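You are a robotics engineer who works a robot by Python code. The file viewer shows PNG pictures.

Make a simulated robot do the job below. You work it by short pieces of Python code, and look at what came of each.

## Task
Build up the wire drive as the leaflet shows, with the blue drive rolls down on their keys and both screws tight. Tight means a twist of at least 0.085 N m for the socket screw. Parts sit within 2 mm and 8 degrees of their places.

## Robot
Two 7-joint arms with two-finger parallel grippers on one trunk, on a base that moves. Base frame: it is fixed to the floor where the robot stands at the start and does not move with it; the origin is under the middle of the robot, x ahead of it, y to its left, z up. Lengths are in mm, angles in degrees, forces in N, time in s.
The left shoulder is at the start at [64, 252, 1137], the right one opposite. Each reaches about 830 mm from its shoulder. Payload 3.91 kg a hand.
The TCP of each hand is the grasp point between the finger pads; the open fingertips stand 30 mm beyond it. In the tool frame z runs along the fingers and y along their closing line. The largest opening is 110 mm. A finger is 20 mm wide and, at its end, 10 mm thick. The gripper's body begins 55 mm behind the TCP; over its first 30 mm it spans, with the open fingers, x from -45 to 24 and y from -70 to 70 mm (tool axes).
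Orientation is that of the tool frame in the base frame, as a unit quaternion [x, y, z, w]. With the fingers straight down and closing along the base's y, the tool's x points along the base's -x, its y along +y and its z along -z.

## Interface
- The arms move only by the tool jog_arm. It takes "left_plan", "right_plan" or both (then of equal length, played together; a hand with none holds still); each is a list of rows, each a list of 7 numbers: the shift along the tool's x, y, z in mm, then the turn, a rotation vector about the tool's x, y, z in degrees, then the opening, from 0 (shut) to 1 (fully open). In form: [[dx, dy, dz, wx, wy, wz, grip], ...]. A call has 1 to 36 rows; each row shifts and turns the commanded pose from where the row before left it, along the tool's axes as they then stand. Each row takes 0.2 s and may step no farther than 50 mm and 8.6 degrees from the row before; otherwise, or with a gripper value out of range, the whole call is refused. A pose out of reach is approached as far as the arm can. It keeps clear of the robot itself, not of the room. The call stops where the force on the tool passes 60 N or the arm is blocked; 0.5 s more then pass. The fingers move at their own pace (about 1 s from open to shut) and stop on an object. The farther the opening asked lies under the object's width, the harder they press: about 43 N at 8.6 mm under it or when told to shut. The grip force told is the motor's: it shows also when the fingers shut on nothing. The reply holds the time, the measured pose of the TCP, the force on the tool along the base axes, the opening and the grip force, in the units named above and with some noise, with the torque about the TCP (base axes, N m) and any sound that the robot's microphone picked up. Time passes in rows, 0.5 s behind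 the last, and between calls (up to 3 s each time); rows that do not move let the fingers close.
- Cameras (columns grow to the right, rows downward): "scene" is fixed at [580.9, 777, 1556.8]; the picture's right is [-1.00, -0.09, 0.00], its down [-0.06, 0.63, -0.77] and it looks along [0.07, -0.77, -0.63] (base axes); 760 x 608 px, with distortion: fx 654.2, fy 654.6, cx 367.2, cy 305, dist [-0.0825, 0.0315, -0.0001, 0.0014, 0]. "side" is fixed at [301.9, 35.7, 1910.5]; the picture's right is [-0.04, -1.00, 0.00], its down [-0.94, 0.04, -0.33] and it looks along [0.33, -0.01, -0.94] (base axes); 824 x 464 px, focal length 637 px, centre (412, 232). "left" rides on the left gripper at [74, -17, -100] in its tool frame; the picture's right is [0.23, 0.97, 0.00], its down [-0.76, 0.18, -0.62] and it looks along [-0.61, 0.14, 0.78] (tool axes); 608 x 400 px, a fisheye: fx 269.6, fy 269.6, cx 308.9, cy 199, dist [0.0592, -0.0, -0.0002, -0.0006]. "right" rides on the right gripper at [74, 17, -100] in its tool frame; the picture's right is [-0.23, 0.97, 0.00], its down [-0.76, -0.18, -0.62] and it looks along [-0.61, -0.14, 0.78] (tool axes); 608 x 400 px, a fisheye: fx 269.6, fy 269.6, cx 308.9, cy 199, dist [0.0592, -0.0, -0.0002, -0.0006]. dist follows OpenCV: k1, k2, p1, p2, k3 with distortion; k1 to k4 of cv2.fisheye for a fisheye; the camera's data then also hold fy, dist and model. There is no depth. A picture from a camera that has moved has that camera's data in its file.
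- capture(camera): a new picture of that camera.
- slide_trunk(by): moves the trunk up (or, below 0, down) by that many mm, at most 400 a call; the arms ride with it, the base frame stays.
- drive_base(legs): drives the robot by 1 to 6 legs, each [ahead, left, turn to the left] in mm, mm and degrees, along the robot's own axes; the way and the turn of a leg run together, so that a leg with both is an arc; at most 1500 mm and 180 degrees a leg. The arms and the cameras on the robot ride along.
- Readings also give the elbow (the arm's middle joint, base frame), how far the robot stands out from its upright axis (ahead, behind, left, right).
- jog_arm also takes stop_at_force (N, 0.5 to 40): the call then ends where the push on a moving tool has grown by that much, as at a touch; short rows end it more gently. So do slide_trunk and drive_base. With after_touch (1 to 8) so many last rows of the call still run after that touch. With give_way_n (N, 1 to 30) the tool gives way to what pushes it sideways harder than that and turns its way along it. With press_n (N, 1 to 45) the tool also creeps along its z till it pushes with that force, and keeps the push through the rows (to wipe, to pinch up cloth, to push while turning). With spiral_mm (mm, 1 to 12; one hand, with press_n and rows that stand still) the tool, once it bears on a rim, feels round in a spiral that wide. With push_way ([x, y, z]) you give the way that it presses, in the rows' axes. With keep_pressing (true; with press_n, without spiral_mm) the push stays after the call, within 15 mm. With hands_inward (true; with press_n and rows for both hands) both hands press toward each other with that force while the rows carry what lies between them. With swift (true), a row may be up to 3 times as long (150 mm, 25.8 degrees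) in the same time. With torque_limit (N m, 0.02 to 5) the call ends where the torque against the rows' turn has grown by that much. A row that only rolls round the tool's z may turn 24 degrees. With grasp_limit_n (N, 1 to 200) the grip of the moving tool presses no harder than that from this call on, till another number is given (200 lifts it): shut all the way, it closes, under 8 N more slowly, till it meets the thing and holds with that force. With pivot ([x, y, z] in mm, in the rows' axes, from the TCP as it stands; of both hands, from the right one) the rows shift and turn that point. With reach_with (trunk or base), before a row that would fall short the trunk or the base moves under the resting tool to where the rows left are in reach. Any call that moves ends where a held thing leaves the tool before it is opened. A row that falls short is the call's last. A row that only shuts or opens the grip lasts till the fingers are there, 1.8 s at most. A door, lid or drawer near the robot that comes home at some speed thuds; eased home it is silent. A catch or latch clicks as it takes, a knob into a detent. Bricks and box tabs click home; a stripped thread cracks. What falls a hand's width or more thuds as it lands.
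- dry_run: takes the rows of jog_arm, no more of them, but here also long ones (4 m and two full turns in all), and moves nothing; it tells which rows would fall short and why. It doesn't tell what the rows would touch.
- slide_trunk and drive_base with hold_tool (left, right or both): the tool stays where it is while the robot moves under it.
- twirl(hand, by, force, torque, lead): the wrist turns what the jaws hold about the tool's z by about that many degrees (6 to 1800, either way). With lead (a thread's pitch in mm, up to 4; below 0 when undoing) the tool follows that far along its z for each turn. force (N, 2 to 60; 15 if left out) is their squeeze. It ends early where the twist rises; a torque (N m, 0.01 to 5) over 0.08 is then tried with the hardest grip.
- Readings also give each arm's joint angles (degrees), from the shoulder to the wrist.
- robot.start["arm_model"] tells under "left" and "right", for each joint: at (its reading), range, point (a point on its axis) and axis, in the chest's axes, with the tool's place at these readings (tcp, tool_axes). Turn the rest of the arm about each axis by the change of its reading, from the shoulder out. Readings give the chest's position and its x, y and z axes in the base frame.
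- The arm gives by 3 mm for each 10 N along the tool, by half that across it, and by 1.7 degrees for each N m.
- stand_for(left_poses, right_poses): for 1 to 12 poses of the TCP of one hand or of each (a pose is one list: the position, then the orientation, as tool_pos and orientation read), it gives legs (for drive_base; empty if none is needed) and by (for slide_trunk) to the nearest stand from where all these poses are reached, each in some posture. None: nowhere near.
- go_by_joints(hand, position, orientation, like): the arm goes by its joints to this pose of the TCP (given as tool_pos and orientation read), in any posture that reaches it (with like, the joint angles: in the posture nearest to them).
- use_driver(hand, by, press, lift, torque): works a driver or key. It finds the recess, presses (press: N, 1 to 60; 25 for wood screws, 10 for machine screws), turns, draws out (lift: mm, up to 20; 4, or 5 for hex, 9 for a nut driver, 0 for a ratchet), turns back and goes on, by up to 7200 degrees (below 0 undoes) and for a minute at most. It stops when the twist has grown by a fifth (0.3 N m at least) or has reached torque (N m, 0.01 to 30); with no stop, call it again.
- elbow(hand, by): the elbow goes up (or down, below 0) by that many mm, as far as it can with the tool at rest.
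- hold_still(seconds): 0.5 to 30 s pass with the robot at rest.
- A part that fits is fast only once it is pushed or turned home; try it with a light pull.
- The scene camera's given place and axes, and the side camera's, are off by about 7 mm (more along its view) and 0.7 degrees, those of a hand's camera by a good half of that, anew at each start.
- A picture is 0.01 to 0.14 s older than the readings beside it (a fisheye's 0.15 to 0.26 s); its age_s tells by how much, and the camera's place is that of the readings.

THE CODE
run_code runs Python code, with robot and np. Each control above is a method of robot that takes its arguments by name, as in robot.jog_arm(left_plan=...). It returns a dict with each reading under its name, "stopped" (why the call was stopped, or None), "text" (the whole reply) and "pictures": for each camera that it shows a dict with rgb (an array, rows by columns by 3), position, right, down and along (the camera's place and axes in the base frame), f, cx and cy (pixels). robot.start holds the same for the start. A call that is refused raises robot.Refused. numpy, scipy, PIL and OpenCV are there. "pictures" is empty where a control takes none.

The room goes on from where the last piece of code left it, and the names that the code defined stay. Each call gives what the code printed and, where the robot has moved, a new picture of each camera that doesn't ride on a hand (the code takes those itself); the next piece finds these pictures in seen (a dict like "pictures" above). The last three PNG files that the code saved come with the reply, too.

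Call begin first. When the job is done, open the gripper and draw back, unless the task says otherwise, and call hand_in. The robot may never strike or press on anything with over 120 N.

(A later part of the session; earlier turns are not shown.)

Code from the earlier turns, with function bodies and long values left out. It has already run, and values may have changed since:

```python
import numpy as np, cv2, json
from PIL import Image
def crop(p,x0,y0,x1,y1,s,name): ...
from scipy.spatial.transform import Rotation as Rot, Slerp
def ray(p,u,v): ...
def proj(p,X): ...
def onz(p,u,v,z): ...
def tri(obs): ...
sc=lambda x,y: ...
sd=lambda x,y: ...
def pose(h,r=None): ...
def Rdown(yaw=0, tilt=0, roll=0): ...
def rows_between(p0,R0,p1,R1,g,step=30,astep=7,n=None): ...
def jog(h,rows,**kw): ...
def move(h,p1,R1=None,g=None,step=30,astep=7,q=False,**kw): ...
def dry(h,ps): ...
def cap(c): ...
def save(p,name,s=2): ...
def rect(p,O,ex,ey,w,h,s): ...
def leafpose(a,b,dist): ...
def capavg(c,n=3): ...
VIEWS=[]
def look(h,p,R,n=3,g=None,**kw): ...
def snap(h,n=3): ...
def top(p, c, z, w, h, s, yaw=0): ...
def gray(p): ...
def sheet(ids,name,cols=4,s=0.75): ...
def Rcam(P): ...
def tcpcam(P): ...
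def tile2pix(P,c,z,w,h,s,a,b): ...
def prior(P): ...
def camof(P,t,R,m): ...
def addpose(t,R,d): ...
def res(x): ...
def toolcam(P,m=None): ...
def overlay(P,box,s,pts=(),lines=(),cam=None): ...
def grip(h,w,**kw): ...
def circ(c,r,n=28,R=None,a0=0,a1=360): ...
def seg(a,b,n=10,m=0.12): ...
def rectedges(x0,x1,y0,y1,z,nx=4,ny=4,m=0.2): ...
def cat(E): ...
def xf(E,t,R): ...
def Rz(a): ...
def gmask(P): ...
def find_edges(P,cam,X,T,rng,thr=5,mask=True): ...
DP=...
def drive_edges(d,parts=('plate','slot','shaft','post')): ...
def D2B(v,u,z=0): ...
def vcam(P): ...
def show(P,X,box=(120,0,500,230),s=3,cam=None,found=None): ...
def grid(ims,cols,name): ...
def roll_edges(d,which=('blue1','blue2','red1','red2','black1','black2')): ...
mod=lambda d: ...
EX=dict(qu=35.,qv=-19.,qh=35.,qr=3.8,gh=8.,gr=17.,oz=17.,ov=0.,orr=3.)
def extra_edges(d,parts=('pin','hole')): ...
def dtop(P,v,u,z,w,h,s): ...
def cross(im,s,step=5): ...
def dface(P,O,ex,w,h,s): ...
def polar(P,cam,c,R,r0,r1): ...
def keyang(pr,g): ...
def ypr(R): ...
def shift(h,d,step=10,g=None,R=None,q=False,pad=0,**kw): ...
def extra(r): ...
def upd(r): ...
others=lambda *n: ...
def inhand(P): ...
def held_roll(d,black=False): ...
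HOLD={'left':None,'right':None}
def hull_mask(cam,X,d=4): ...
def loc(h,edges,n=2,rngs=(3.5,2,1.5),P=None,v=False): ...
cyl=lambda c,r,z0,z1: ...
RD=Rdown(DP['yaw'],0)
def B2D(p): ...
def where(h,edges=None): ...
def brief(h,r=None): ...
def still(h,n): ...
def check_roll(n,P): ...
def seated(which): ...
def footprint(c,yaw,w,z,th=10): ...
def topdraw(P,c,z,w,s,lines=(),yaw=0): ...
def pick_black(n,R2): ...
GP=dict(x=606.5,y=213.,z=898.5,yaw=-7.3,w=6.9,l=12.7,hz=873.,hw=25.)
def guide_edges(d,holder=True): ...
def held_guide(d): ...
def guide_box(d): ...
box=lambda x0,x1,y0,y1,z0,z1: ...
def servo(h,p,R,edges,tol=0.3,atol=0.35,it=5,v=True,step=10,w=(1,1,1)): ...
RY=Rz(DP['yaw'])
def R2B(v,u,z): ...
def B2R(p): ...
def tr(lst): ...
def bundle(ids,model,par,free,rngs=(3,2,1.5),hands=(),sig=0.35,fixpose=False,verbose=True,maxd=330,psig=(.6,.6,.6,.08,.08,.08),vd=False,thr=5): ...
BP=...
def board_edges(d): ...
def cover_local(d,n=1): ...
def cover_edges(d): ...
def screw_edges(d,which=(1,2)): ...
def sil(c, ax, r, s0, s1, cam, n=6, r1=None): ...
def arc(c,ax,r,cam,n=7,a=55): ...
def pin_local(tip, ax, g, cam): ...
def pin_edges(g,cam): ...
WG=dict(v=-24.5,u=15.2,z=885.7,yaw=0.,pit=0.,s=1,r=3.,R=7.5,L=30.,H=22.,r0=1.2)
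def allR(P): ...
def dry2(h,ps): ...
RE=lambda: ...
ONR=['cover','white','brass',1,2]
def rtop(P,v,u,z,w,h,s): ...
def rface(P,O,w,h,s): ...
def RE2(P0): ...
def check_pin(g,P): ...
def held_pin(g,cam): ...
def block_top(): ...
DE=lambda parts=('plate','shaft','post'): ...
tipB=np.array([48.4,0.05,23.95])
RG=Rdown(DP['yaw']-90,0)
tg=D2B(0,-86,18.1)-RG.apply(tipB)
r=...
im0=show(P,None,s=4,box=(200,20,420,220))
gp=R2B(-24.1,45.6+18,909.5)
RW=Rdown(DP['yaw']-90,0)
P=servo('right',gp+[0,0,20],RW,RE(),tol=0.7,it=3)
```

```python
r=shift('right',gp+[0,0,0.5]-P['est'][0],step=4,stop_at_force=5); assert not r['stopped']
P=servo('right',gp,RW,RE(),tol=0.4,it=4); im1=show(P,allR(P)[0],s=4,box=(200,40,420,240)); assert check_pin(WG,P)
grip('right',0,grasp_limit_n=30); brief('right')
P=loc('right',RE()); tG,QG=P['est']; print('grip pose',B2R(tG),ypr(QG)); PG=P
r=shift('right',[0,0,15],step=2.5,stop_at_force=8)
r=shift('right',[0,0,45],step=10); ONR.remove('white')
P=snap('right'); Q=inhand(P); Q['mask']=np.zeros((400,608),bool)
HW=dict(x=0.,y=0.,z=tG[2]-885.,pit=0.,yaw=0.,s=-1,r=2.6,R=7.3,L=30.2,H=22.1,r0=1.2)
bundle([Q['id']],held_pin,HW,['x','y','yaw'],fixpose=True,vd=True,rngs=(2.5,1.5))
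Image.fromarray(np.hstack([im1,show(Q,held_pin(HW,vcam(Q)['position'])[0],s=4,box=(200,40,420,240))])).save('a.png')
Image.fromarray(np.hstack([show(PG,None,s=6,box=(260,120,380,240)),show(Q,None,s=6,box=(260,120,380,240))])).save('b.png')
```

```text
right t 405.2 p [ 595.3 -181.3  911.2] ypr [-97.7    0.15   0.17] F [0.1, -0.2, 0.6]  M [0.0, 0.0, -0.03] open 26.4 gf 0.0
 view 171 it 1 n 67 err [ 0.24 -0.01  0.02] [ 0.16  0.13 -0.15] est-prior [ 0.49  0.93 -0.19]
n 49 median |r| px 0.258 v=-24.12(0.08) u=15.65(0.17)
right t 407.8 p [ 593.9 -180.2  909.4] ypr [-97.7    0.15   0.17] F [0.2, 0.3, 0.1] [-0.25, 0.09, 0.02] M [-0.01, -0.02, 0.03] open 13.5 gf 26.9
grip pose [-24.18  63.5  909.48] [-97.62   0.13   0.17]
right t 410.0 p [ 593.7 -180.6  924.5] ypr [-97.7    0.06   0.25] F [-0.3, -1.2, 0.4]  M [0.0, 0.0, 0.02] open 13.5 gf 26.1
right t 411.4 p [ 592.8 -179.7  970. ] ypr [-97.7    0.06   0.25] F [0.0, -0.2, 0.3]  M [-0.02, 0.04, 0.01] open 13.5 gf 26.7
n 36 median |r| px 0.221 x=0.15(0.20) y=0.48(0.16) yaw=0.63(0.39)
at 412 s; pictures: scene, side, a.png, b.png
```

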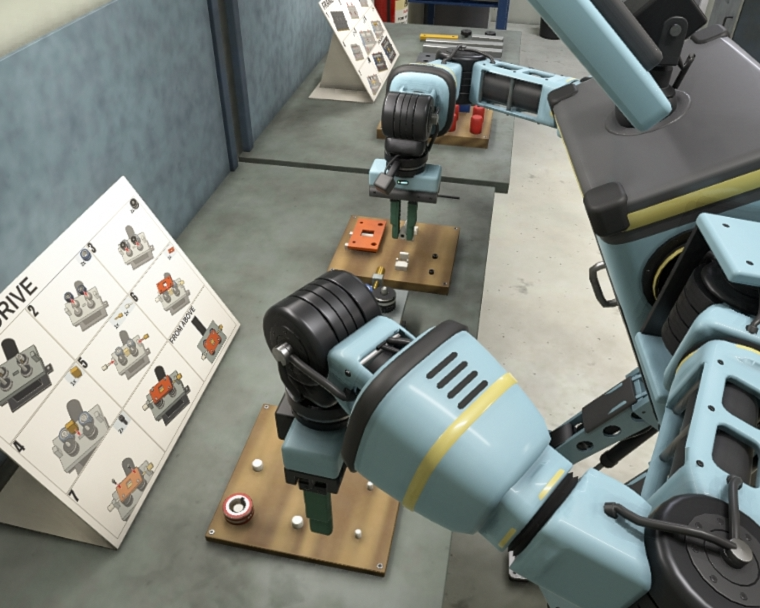

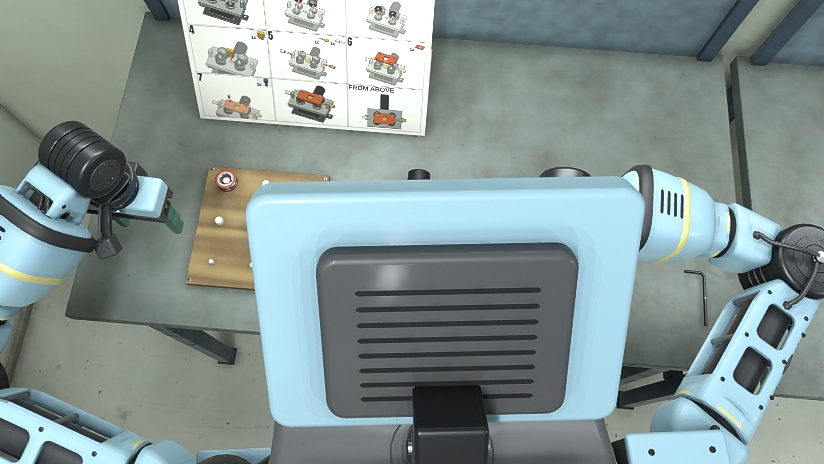

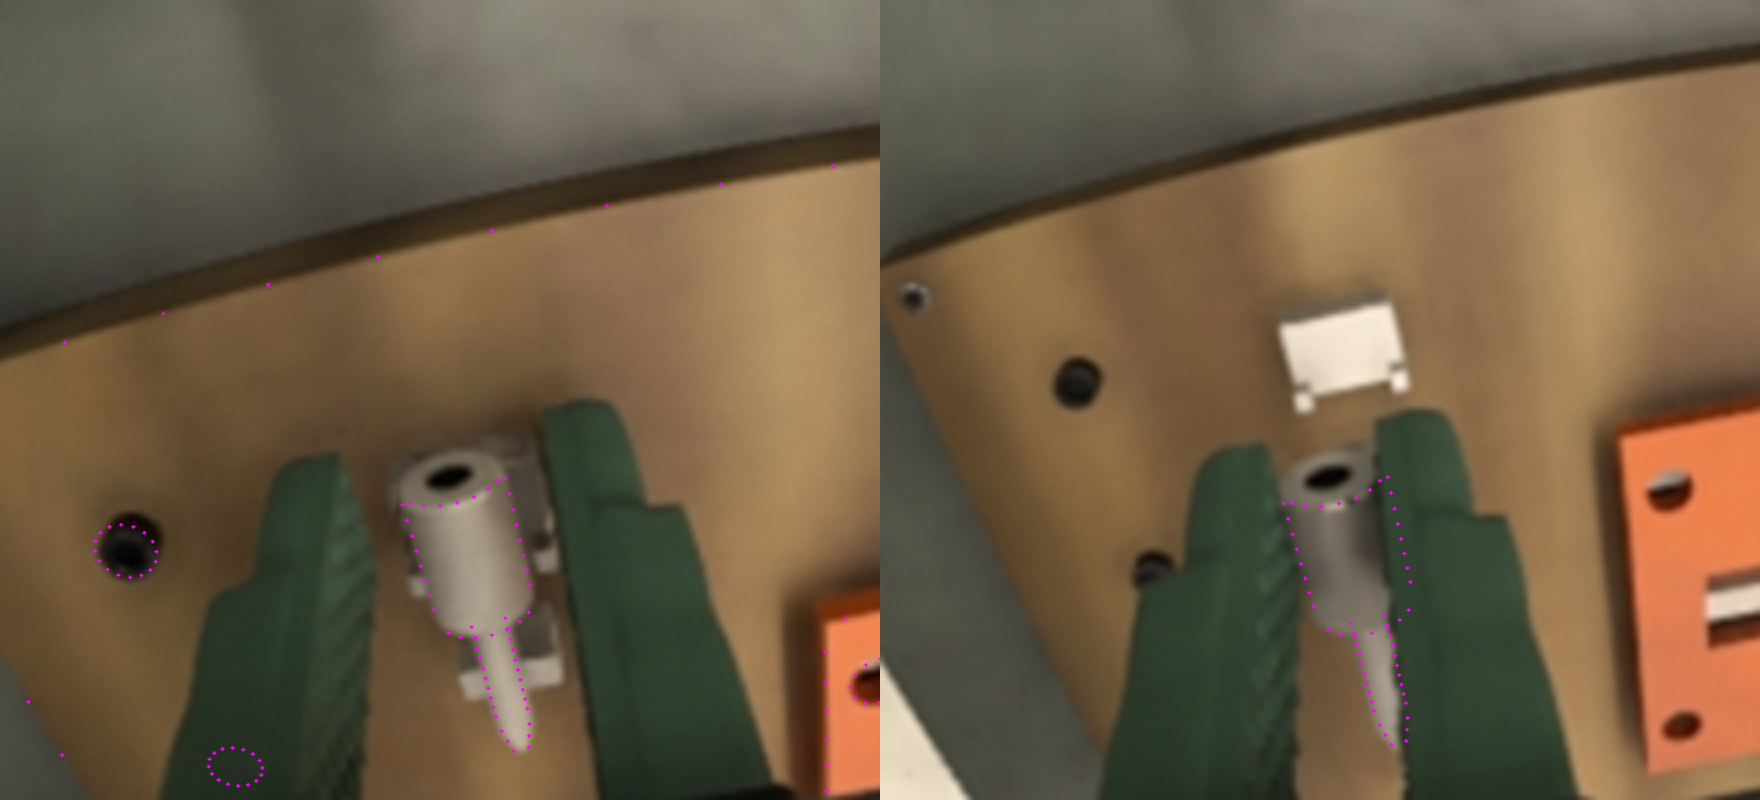

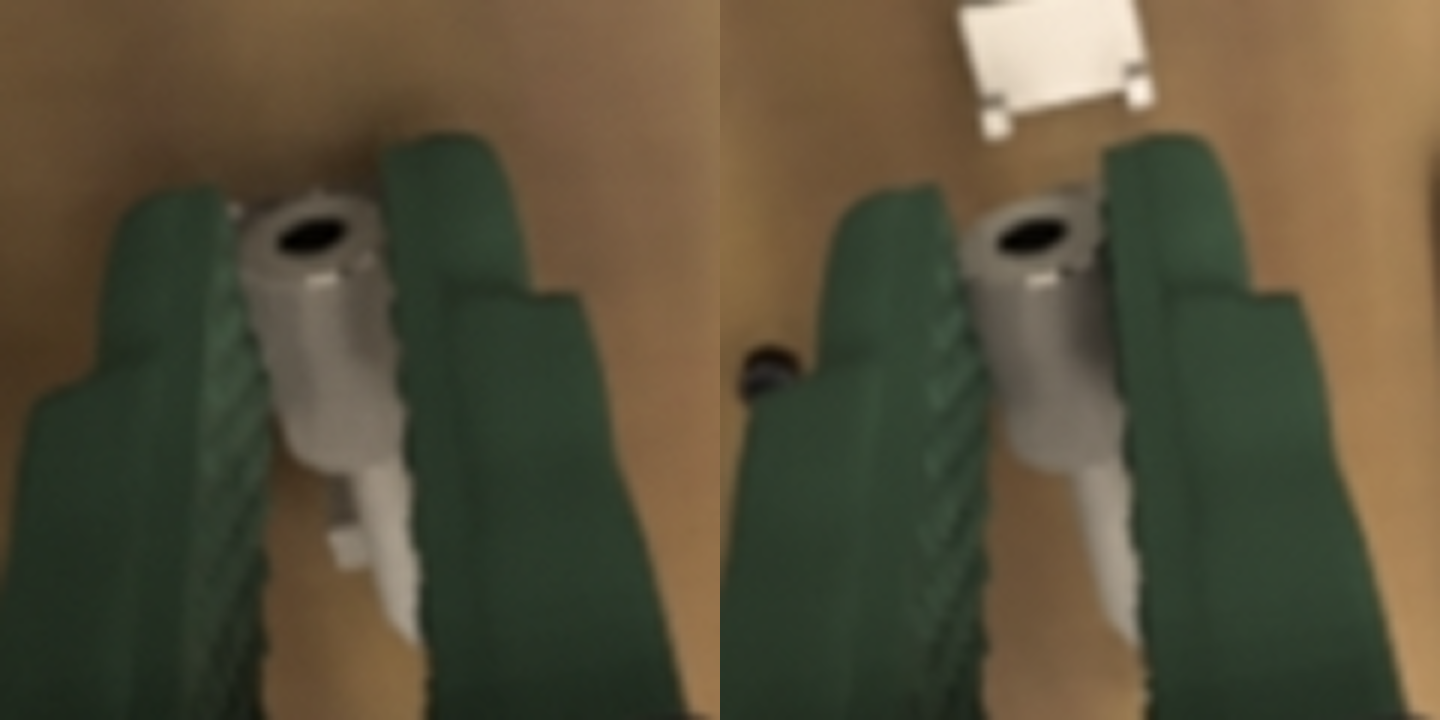

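```python
HOLD['right']=[box(-19,5,-7.5,7.5,16,32),box(-49,-18,-3,3,21,27.5)]
tipW=np.array([-47.8,0.05,24.5])
tg=D2B(0,86,18.1)-RG.apply(tipW); print(B2D(tg))
shift('right',[0,0,45],step=20,q=True)
move('right',tg+RY.apply([0,8,60]),RG,step=25)
LE=lambda:cat([DE(),xf(cat(rectedges(-25.15,25.15,-25.15,25.15,GP['hz'],12,12,.08)),np.array([GP['x'],GP['y'],0]),Rz(GP['yaw'])),xf(cat([seg((s*8,82,2),(s*8,82,24),6) for s in(1,-1)]),D2B(0,0),RY)])
P=where('right',LE()); im1=show(P,LE()[0],s=3,found=P['F'][1],box=(120,0,500,260))
r=shift('right',tg+RY.apply([0,5,0])-P['est'][0],step=5,stop_at_force=5); assert not r['stopped']
P=servo('right',tg,RG,LE(),tol=0.4,atol=0.3,it=6,v=2)
grid([im1,show(P,LE()[0],s=3,found=P['F'][1],box=(120,0,500,260))],1,'a.png')
Image.fromarray(show(P,np.array([D2B(0,82,18.1),P['est'][0]+P['est'][1].apply(tipW)]),s=8,box=(270,150,370,250))).save('b.png')
```

```text
[ -0.05 133.8   42.6 ]
right t 416.2 p [ 655.7  150.  1015.6] ypr [-97.62  -0.32  -0.02] F [-0.5, 0.2, 0.3]  M [0.02, -0.01, -0.05] open 13.5 gf 26.4
  view 175 n 66 TCP in drive [ -2.47 142.91 105.21] ypr [-90.19  -0.3   -0.02] meanF [-0.32, 0.27, 0.12] M [0.0, 0.0, 0.01]
right t 419.9 p [658.7 146.  951.4] ypr [-97.62  -0.32  -0.02] F [0.7, 0.0, 1.2]  M [-0.04, 0.02, -0.02] open 13.5 gf 26.4
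 view 176 it 0 n 58 err [-1.9  -5.01  0.99] [-0.02 -0.3  -0.19] est-prior [0.75 0.   0.16]
 view 177 it 1 n 58 err [-0.34 -0.65  1.08] [-0.02 -0.36  0.27] est-prior [-0.12  0.83  0.95]
 view 178 it 2 n 58 err [-0.35 -0.75  1.03] [-0.01 -0.36  0.27] est-prior [-0.12  0.87  0.9 ]
 view 179 it 3 n 59 err [-0.42 -0.11  0.02] [ 0.11  0.22 -0.22] est-prior [1.35 0.05 0.42]
 view 180 it 4 n 59 err [-0.33 -0.2   0.05] [ 0.1   0.22 -0.21] est-prior [1.31 0.09 0.39]
at 424 s; pictures: scene, side, a.png, b.png
```

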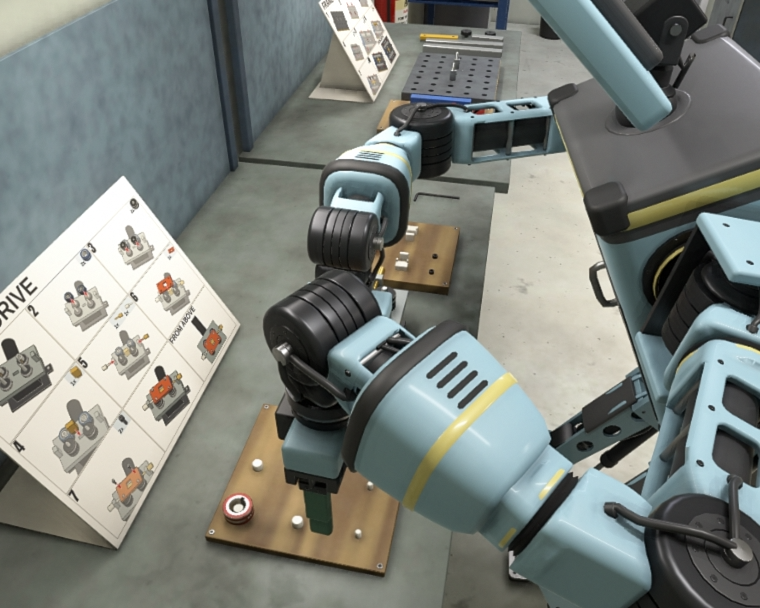

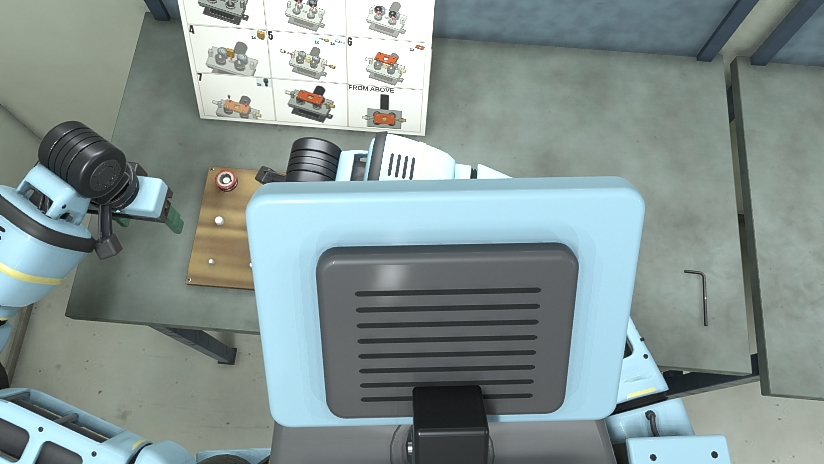

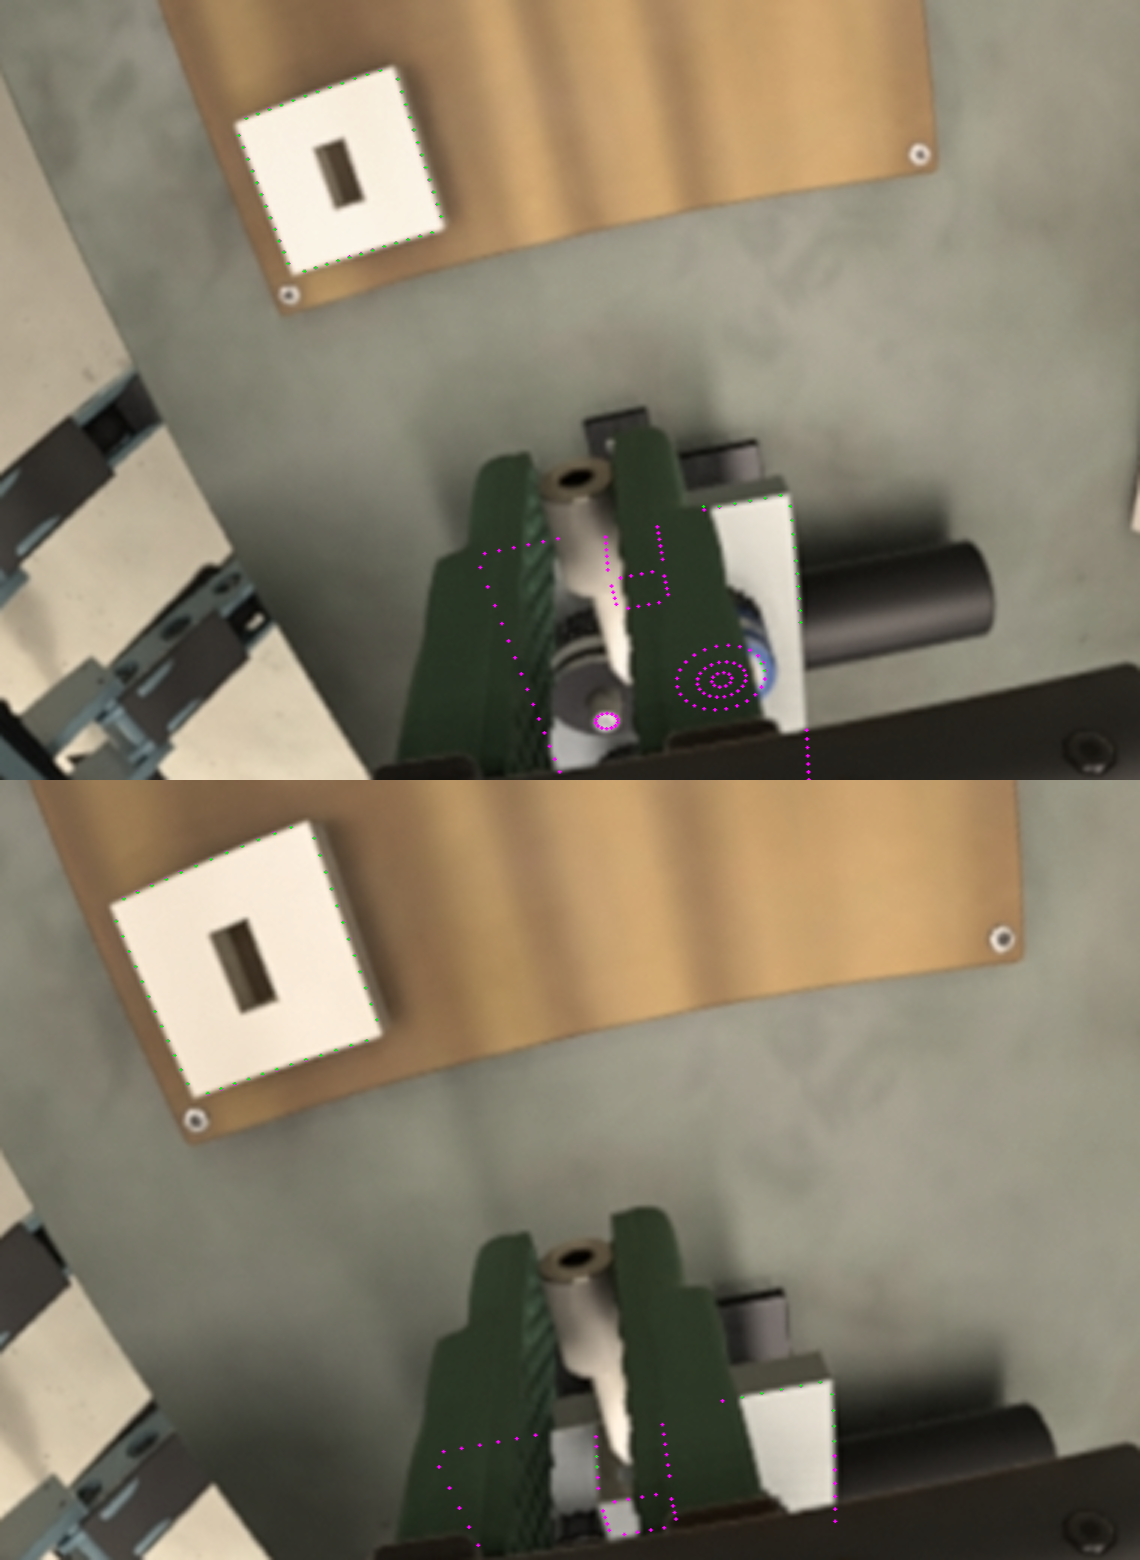

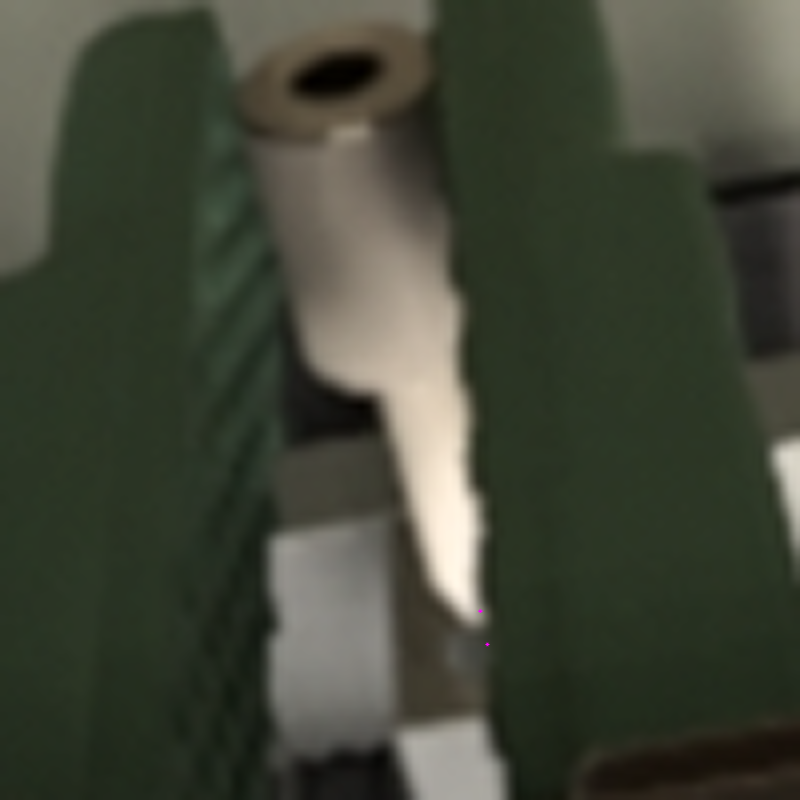

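```python
r=shift('right',RY.apply([0,-15,0]),step=1.,stop_at_force=5); P=where('right',LE())
if not r['stopped']:
    r=shift('right',RY.apply([0,-22,0]),step=1.,stop_at_force=6); P=where('right',LE())
Image.fromarray(show(P,None,s=4,box=(180,60,460,260))).save('a.png')
```

```text
right t 427.9 p [655.  126.2 953.6] ypr [-97.7    0.24   0.1 ] F [-1.1, -0.1, 0.5]  M [-0.03, 0.01, -0.04] open 13.5 gf 26.6
  view 181 n 61 TCP in drive [  0.18 119.18  42.59] ypr [-90.24   0.26   0.07] meanF [0.05, -0.48, -0.06] M [-0.01, 0.01, 0.01]
   >> 433.6 ['heard: snap', "stopped in row 23 (right hand): the force on the tool changed by as much as was asked; the commanded pose now lies on the row's line, as far along as the tool got"]
right t 433.6 p [651.3 105.9 953.9] ypr [-97.54   0.24   0.1 ] F [0.3, 1.6, -0.3]  M [0.04, -0.06, 0.07] open 13.5 gf 26.1
  view 182 n 53 TCP in drive [-0.15 99.62 42.96] ypr [-90.04  -0.02   0.11] meanF [0.19, 2.41, -0.45] M [0.04, -0.01, 0.03]
at 434 s; pictures: scene, side, a.png
```

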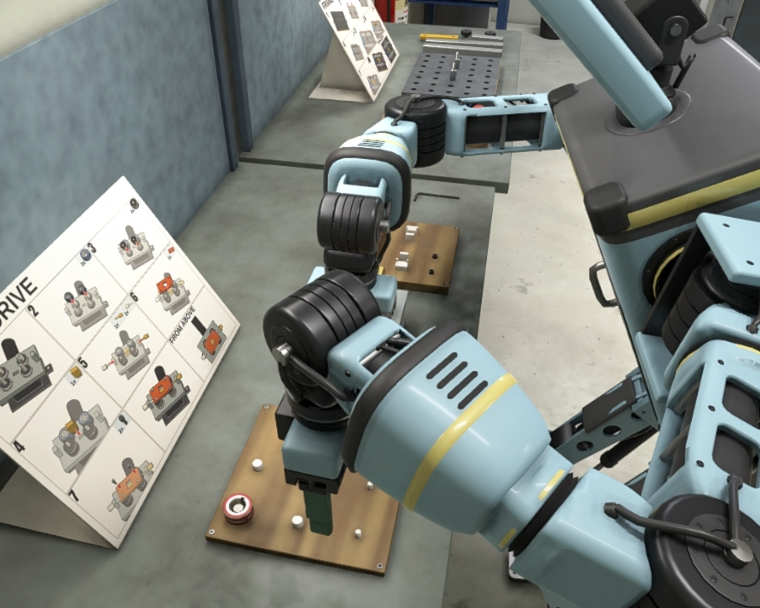

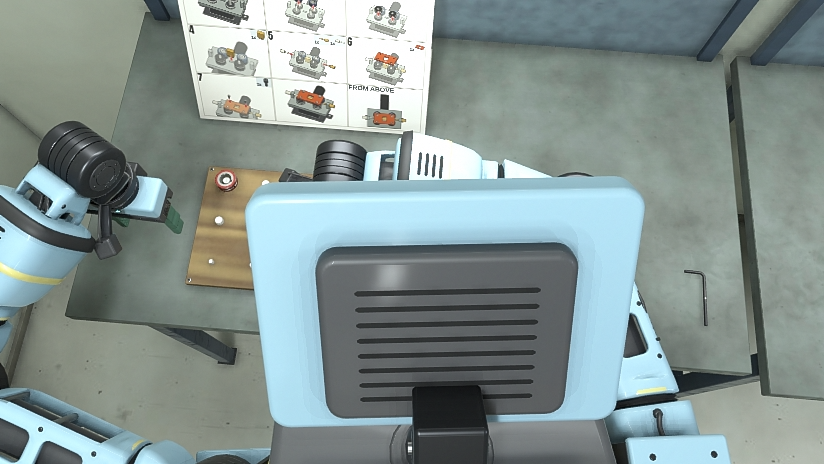

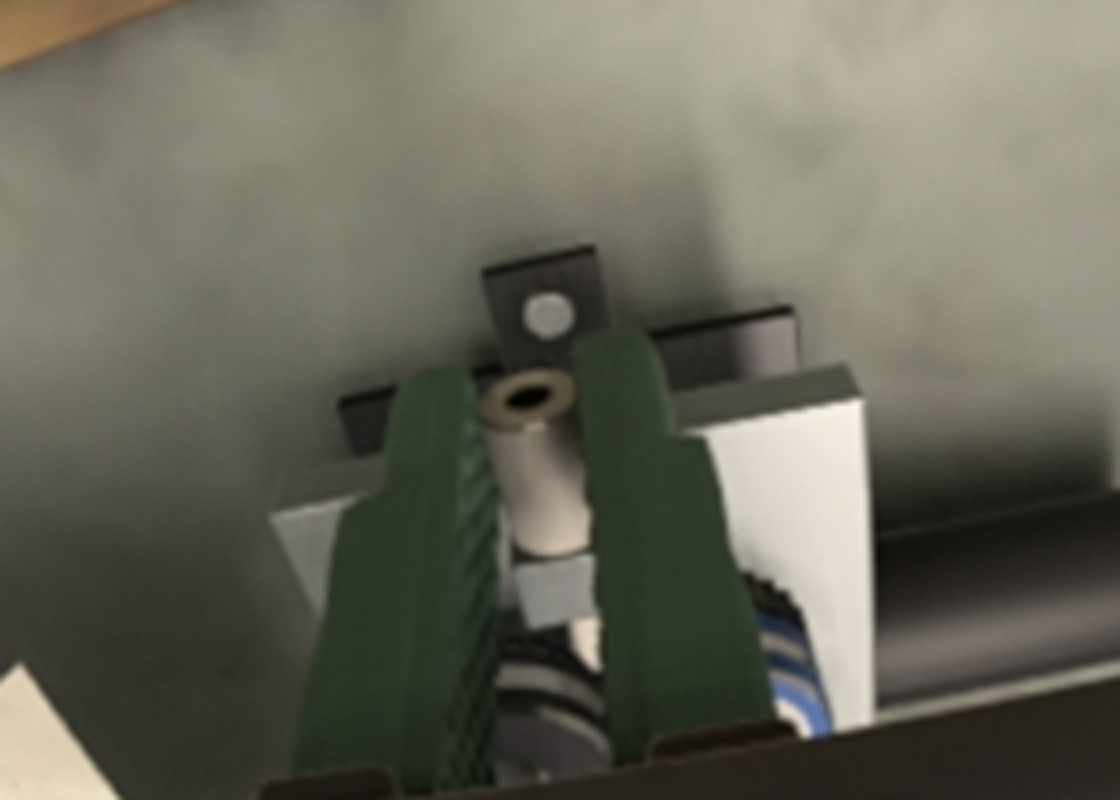

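```python
grip('right',26); HOLD['right']=None
shift('right',[0,0,25],step=5,q=True); shift('right',[0,0,35],step=20,q=True)
move('right',D2B(20,0,95),RD,g=1.0,q=True); P=where('right'); 
Image.fromarray(dtop(P,0,0,22,230,120,6)).save('a.png'); PD1=P
RC=Rdown(DP['yaw']+BP['cyaw'],0); gp=R2B(BP['cv'],BP['cu'],905)
move('right',gp+[0,0,100],RC,q=True)
move('right',gp+[0,0,35],RC,step=15,q=True)
P=servo('right',gp+[0,0,22],RC,RE(),tol=0.7,it=3)
d=dict(BP); bundle([P['id']],cover_edges,d,['cv','cu','cyaw'],fixpose=True)
im=np.vstack([cross(rface(VIEWS[i],R2B(BP['cv']-28.3,BP['cu'],BP['cz']),120,30,9.5),9.5) for i in(30,P['id'])])
Image.fromarray(np.vstack([show(P,RE()[0],s=3),im])).save('b.png')
```

```text
view 183 n 231 TCP in drive [20.3   1.66 96.36] ypr [-0.05 -0.18  0.12] meanF [-0.49, -0.33, -0.12] M [-0.04, -0.03, -0.03]
 view 186 it 2 n 137 err [ 0.34 -0.25  0.69] [-0.07  0.07 -0.24] est-prior [-0.11  0.01 -0.28]
n 102 median |r| px 0.161 cv=56.05(0.07) cu=-21.59(0.07) cyaw=0.77(0.12)
at 448 s; pictures: scene, side, a.png, b.png
```

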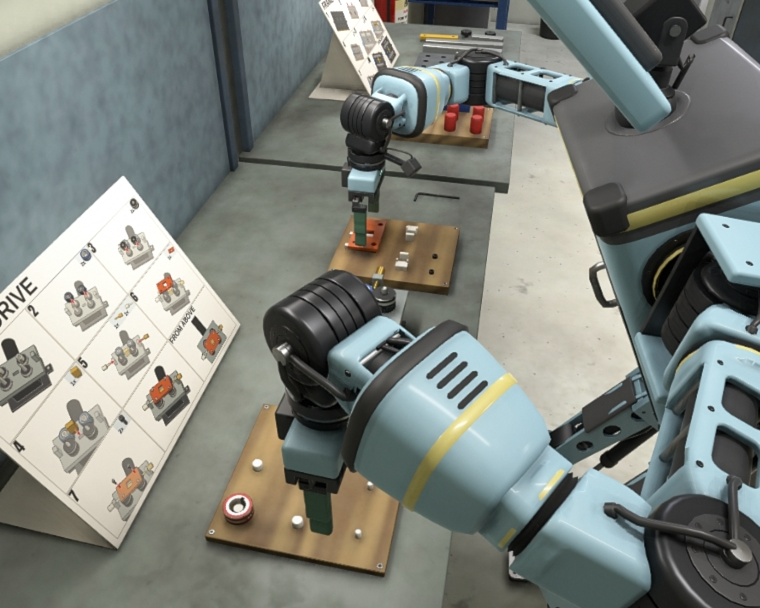

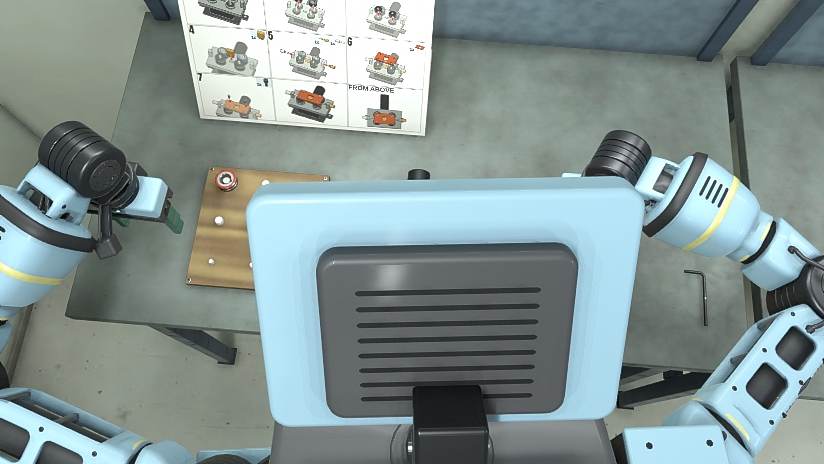

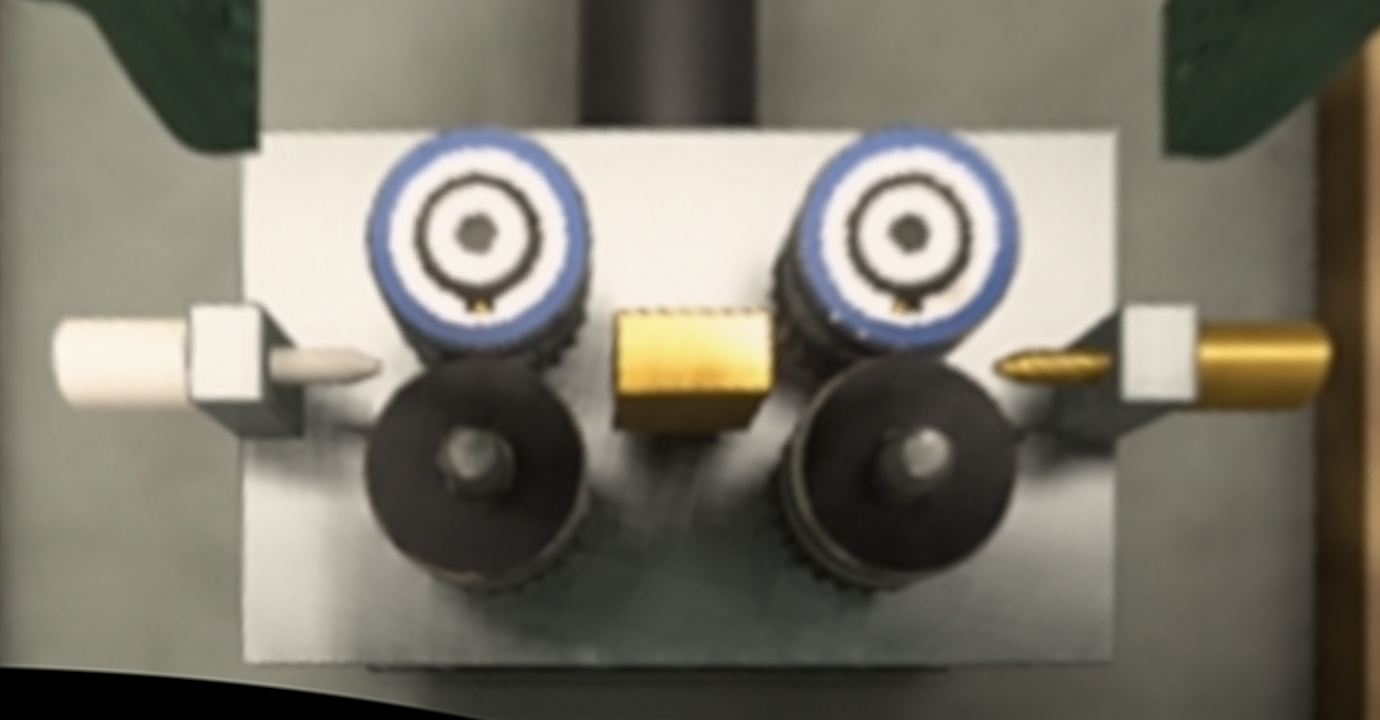

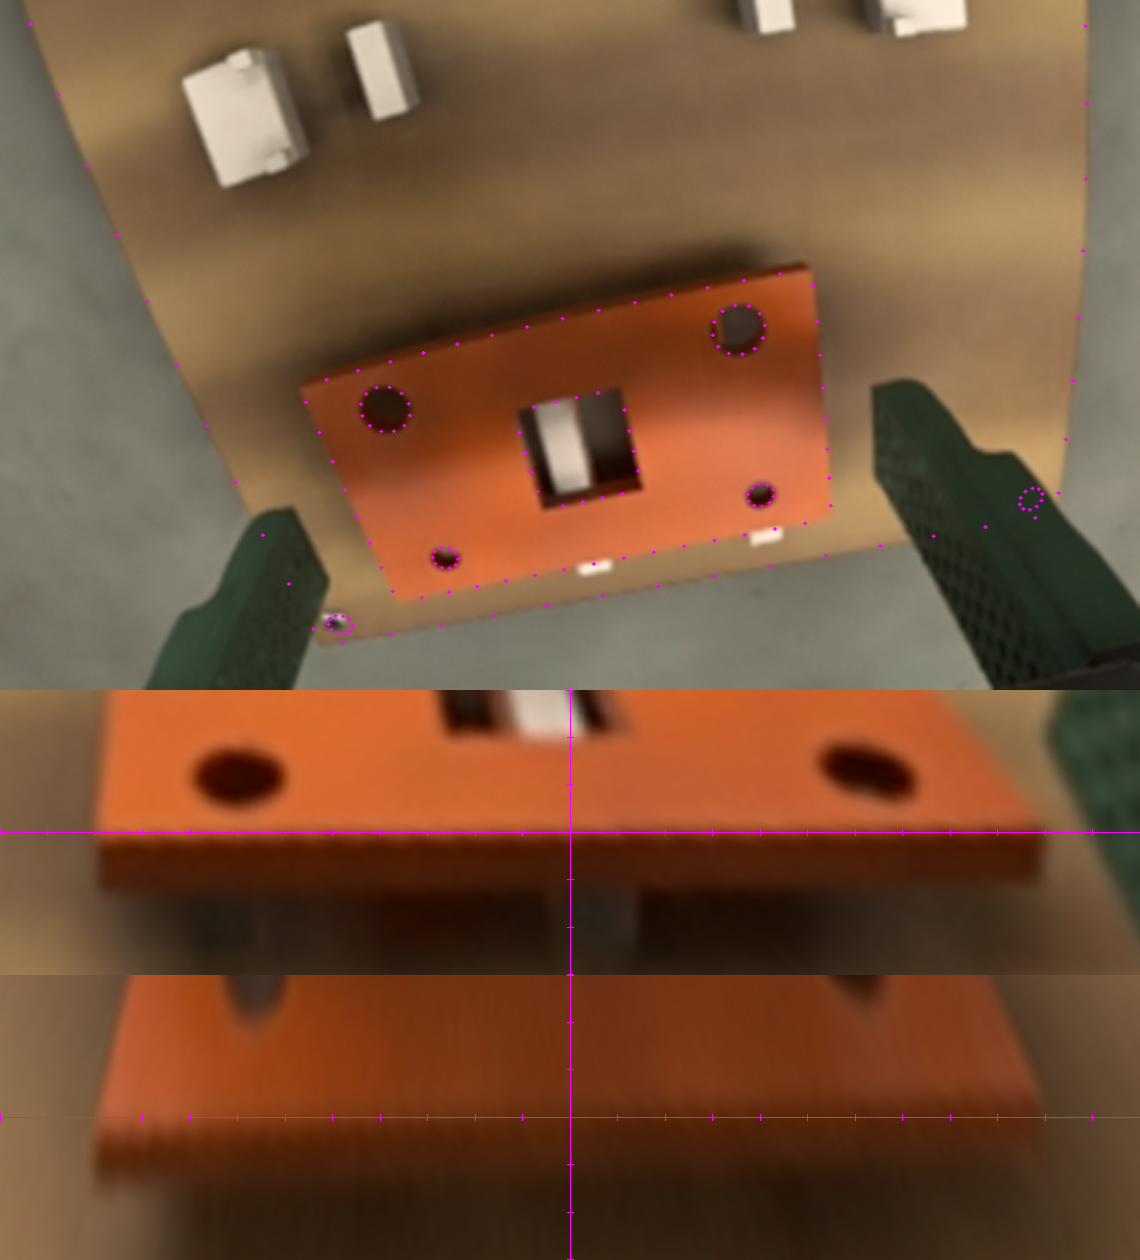

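```python
gp=R2B(BP['cv'],BP['cu'],907.0)
r=shift('right',gp+[0,0,0.5]-P['est'][0],step=4,stop_at_force=5); assert not r['stopped']
P=servo('right',gp,RC,RE(),tol=0.4,atol=0.3,it=5); im1=show(P,RE()[0],s=3)
d=dict(BP); F=bundle([P['id']],cover_edges,d,['cv','cu','cyaw'],fixpose=True); assert abs(d['cv']-BP['cv'])+abs(d['cu']-BP['cu'])<0.8 and len(F[0][0])>70
grip('right',0,grasp_limit_n=35); brief('right')
P=loc('right',board_edges(BP)); tG,QG=P['est']; print('grip pose',B2R(tG),ypr(QG))
r=shift('right',[0,0,12],step=2.,stop_at_force=8)
r=shift('right',[0,0,40],step=10); ONR.remove('cover')
P=snap('right'); Q=inhand(P)
def held_cover(d): return xf(cover_local(BP,2),np.array([d['x'],d['y'],d['z']]),Rot.from_euler('xyz',[d['ax'],d['ay'],d['az']],degrees=True)*Rot.from_quat([0,1,0,0]))
HC=dict(x=0.,y=0.,z=tG[2]-BP['cz'],ax=0.,ay=0.,az=0.); print(HC)
bundle([Q['id']],held_cover,HC,list(HC),fixpose=True)
grid([im1,show(Q,held_cover(HC)[0],s=3)],1,'a.png')
```

```text
right t 449.2 p [ 663.  -272.9  907.5] ypr [-7.    0.11  0.01] F [0.4, -1.0, 0.0]  M [0.03, -0.02, 0.01] open 109.7 gf 0.0
 view 192 it 5 n 135 err [-0.7  -0.2  -0.48] [-0.15 -0.38 -0.24] est-prior [-0.84  0.57 -0.49]
n 98 median |r| px 0.215 cv=56.07(0.06) cu=-21.63(0.07) cyaw=0.74(0.11)
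right t 455.4 p [ 664.4 -274.2  907.7] ypr [-7.   -0.34 -0.14] F [-0.2, -0.2, -1.3] [-0.29, -0.39, 0.33] M [-0.01, -0.03, 0.01] open 99.4 gf 22.5
grip pose [ 56.82 -21.54 907.48] [-6.99 -0.39 -0.13]
right t 457.5 p [ 663.5 -274.1  919.4] ypr [-6.88 -0.34 -0.14] F [0.2, -0.5, -0.5]  M [0.04, -0.01, -0.03] open 98.9 gf 33.1
right t 458.7 p [ 662.6 -273.8  959.8] ypr [-7.   -0.34 -0.14] F [0.1, 0.2, -0.6]  M [0.02, -0.02, -0.01] open 98.9 gf 33.8
{'x': 0.0, 'y': 0.0, 'z': np.float64(24.01562255025749), 'ax': 0.0, 'ay': 0.0, 'az': 0.0}
n 182 median |r| px 0.212 x=0.46(0.11) y=0.17(0.07) z=24.04(0.18) ax=0.27(0.26) ay=-0.48(0.22) az=0.17(0.14)
at 459 s; pictures: scene, side, a.png
```

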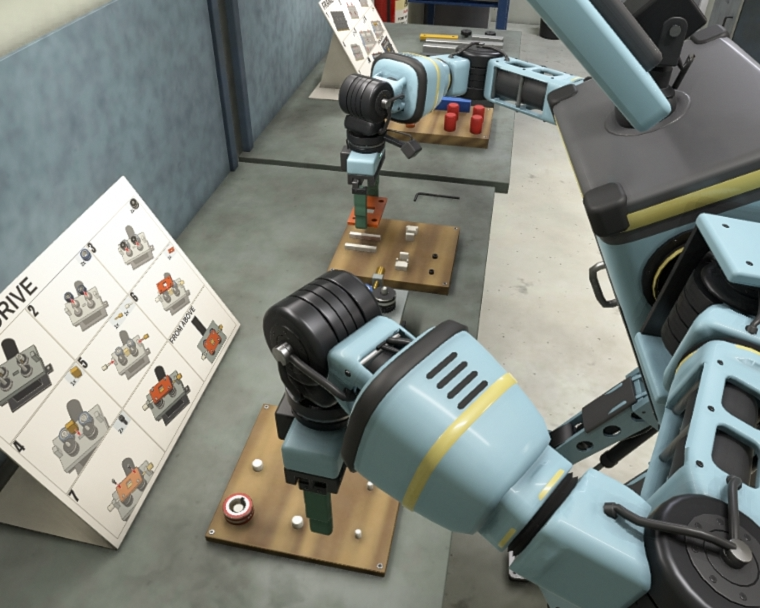

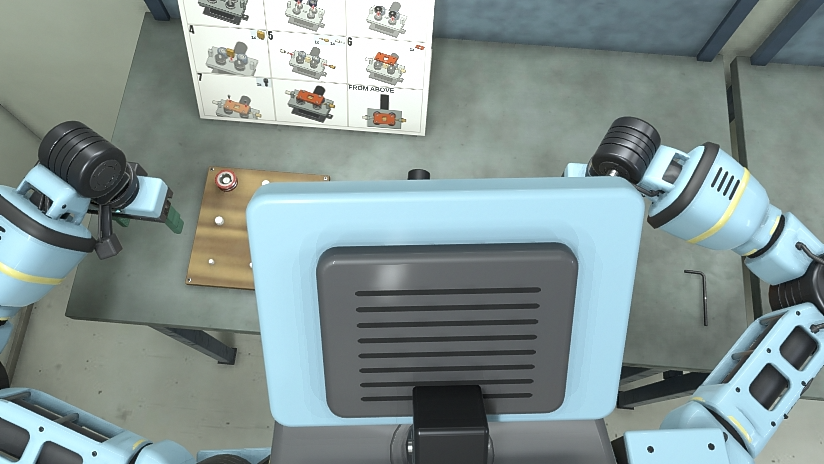

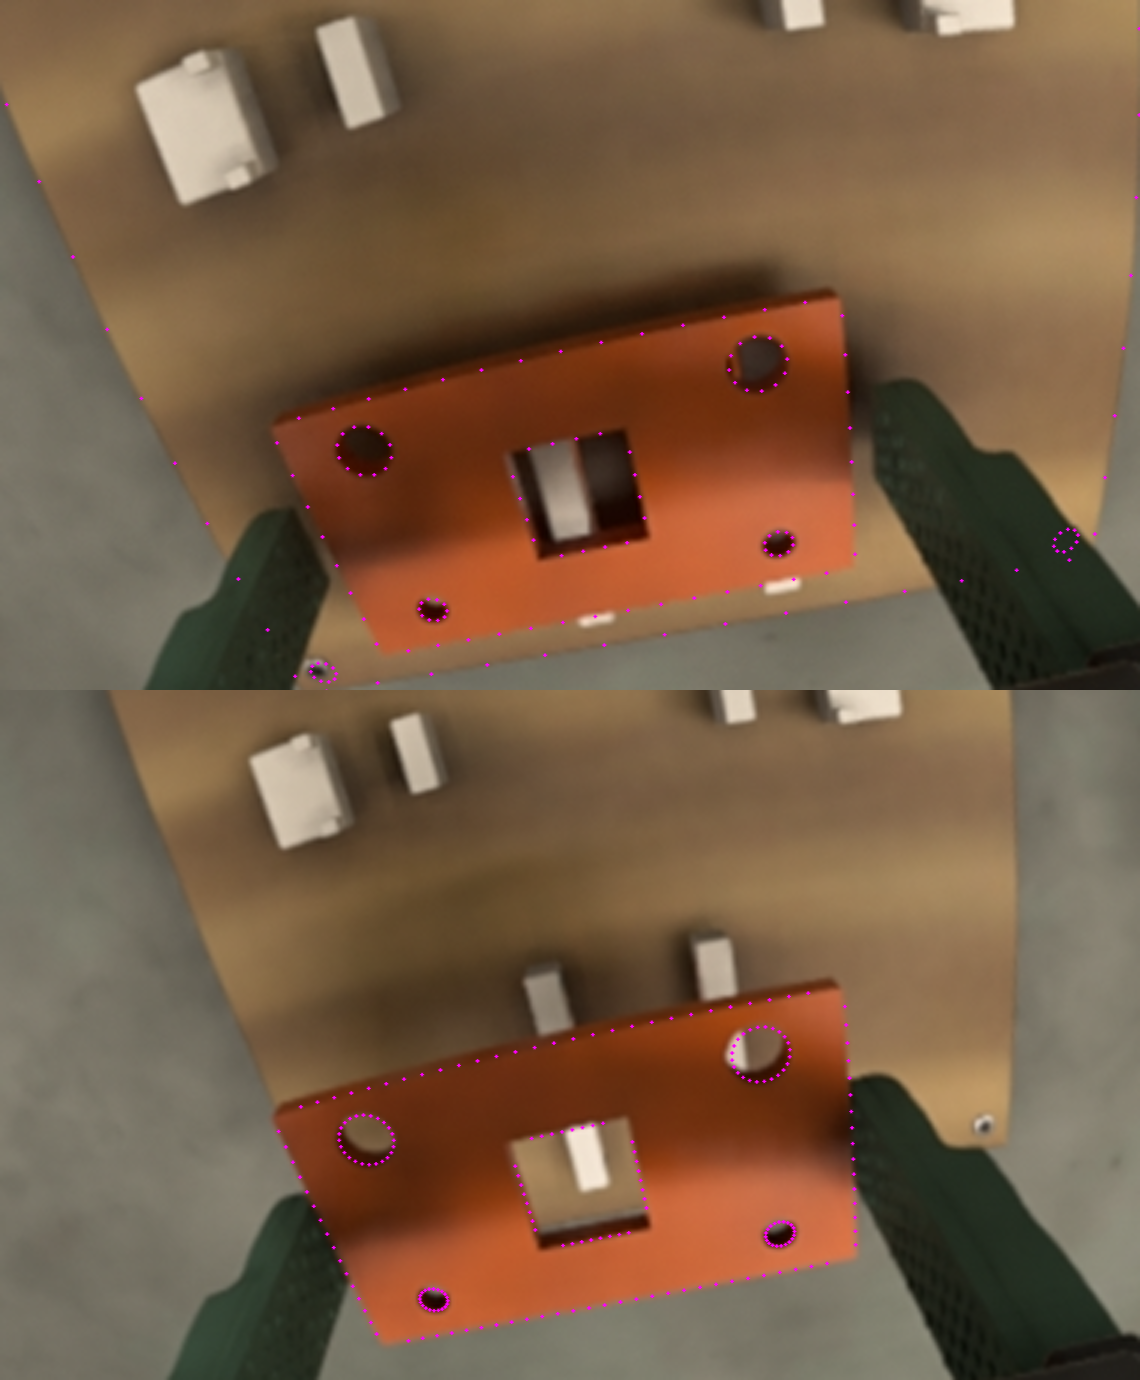

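```python
HOLD['right']=[box(-28.3,28.8,-50.3,50.3,24,30)]
Rin=Rot.from_euler('xyz',[HC['ax'],HC['ay'],HC['az']],degrees=True)
RT=RD*Rin.inv(); tg=D2B(0.1,0,44.6)-RT.apply([HC['x'],HC['y'],HC['z']]); print(B2D(tg),ypr(RT))
shift('right',[0,0,55],step=15,q=True)
move('right',tg+[0,0,35],RT,step=20)
P=servo('right',tg+[0,0,10],RT,DE(),tol=0.8,it=2)
P=servo('right',tg,RT,DE(),tol=0.35,atol=0.3,it=7,v=2,w=(1,1,0.4),step=3)
Q=inhand(P); Q.pop('mask'); H2=dict(HC); bundle([Q['id']],held_cover,H2,list(H2),fixpose=True)
Image.fromarray(show(P,DE()[0],s=4,found=P['F'][1])).save('a.png')
```

```text
[ 0.76 -0.29 68.63] [-7.28 -0.48  0.27]
right t 463.9 p [ 640.1    7.7 1012.2] ypr [-7.11 -0.15  0.56] F [1.4, -0.5, -1.1]  M [0.02, 0.0, 0.03] open 98.9 gf 33.4
 view 198 it 2 n 54 err [ 0.6   0.83 -0.46] [ 0.33  0.03 -0.04] est-prior [-0.2   0.36  0.33]
 view 199 it 0 n 57 err [  0.65   0.73 -10.51] [ 0.33  0.04 -0.03] est-prior [-0.25  0.35  0.28]
 view 200 it 1 n 58 err [-0.55  0.16  0.27] [-0.19  0.05 -0.06] est-prior [0.   0.03 0.61]
 view 201 it 2 n 55 err [0.45 0.36 0.42] [-0.19  0.08 -0.09] est-prior [ 0.13  0.31 -0.37]
 view 202 it 3 n 56 err [ 0.58 -0.68 -0.36] [-0.17  0.12 -0.05] est-prior [0.14 1.   0.01]
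 view 203 it 4 n 56 err [0.25 0.64 0.06] [ 0.27 -0.05 -0.09] est-prior [-0.19  0.03  0.28]
 view 204 it 5 n 59 err [-0.6  -0.56 -0.83] [ 0.31 -0.04 -0.02] est-prior [-0.04  0.77  0.44]
 view 205 it 6 n 55 err [0.22 0.37 0.55] [-0.25  0.03 -0.11] est-prior [0.32 0.64 0.34]
 view 206 it 7 n 55 err [ 0.23  0.19 -0.41] [-0.26  0.04 -0.09] est-prior [ 1.26 -0.03  0.17]
n 178 median |r| px 0.284 x=0.41(0.12) y=-0.02(0.07) z=24.09(0.17) ax=-0.13(0.26) ay=-0.60(0.23) az=-0.15(0.15)
at 476 s; pictures: scene, side, a.png
```

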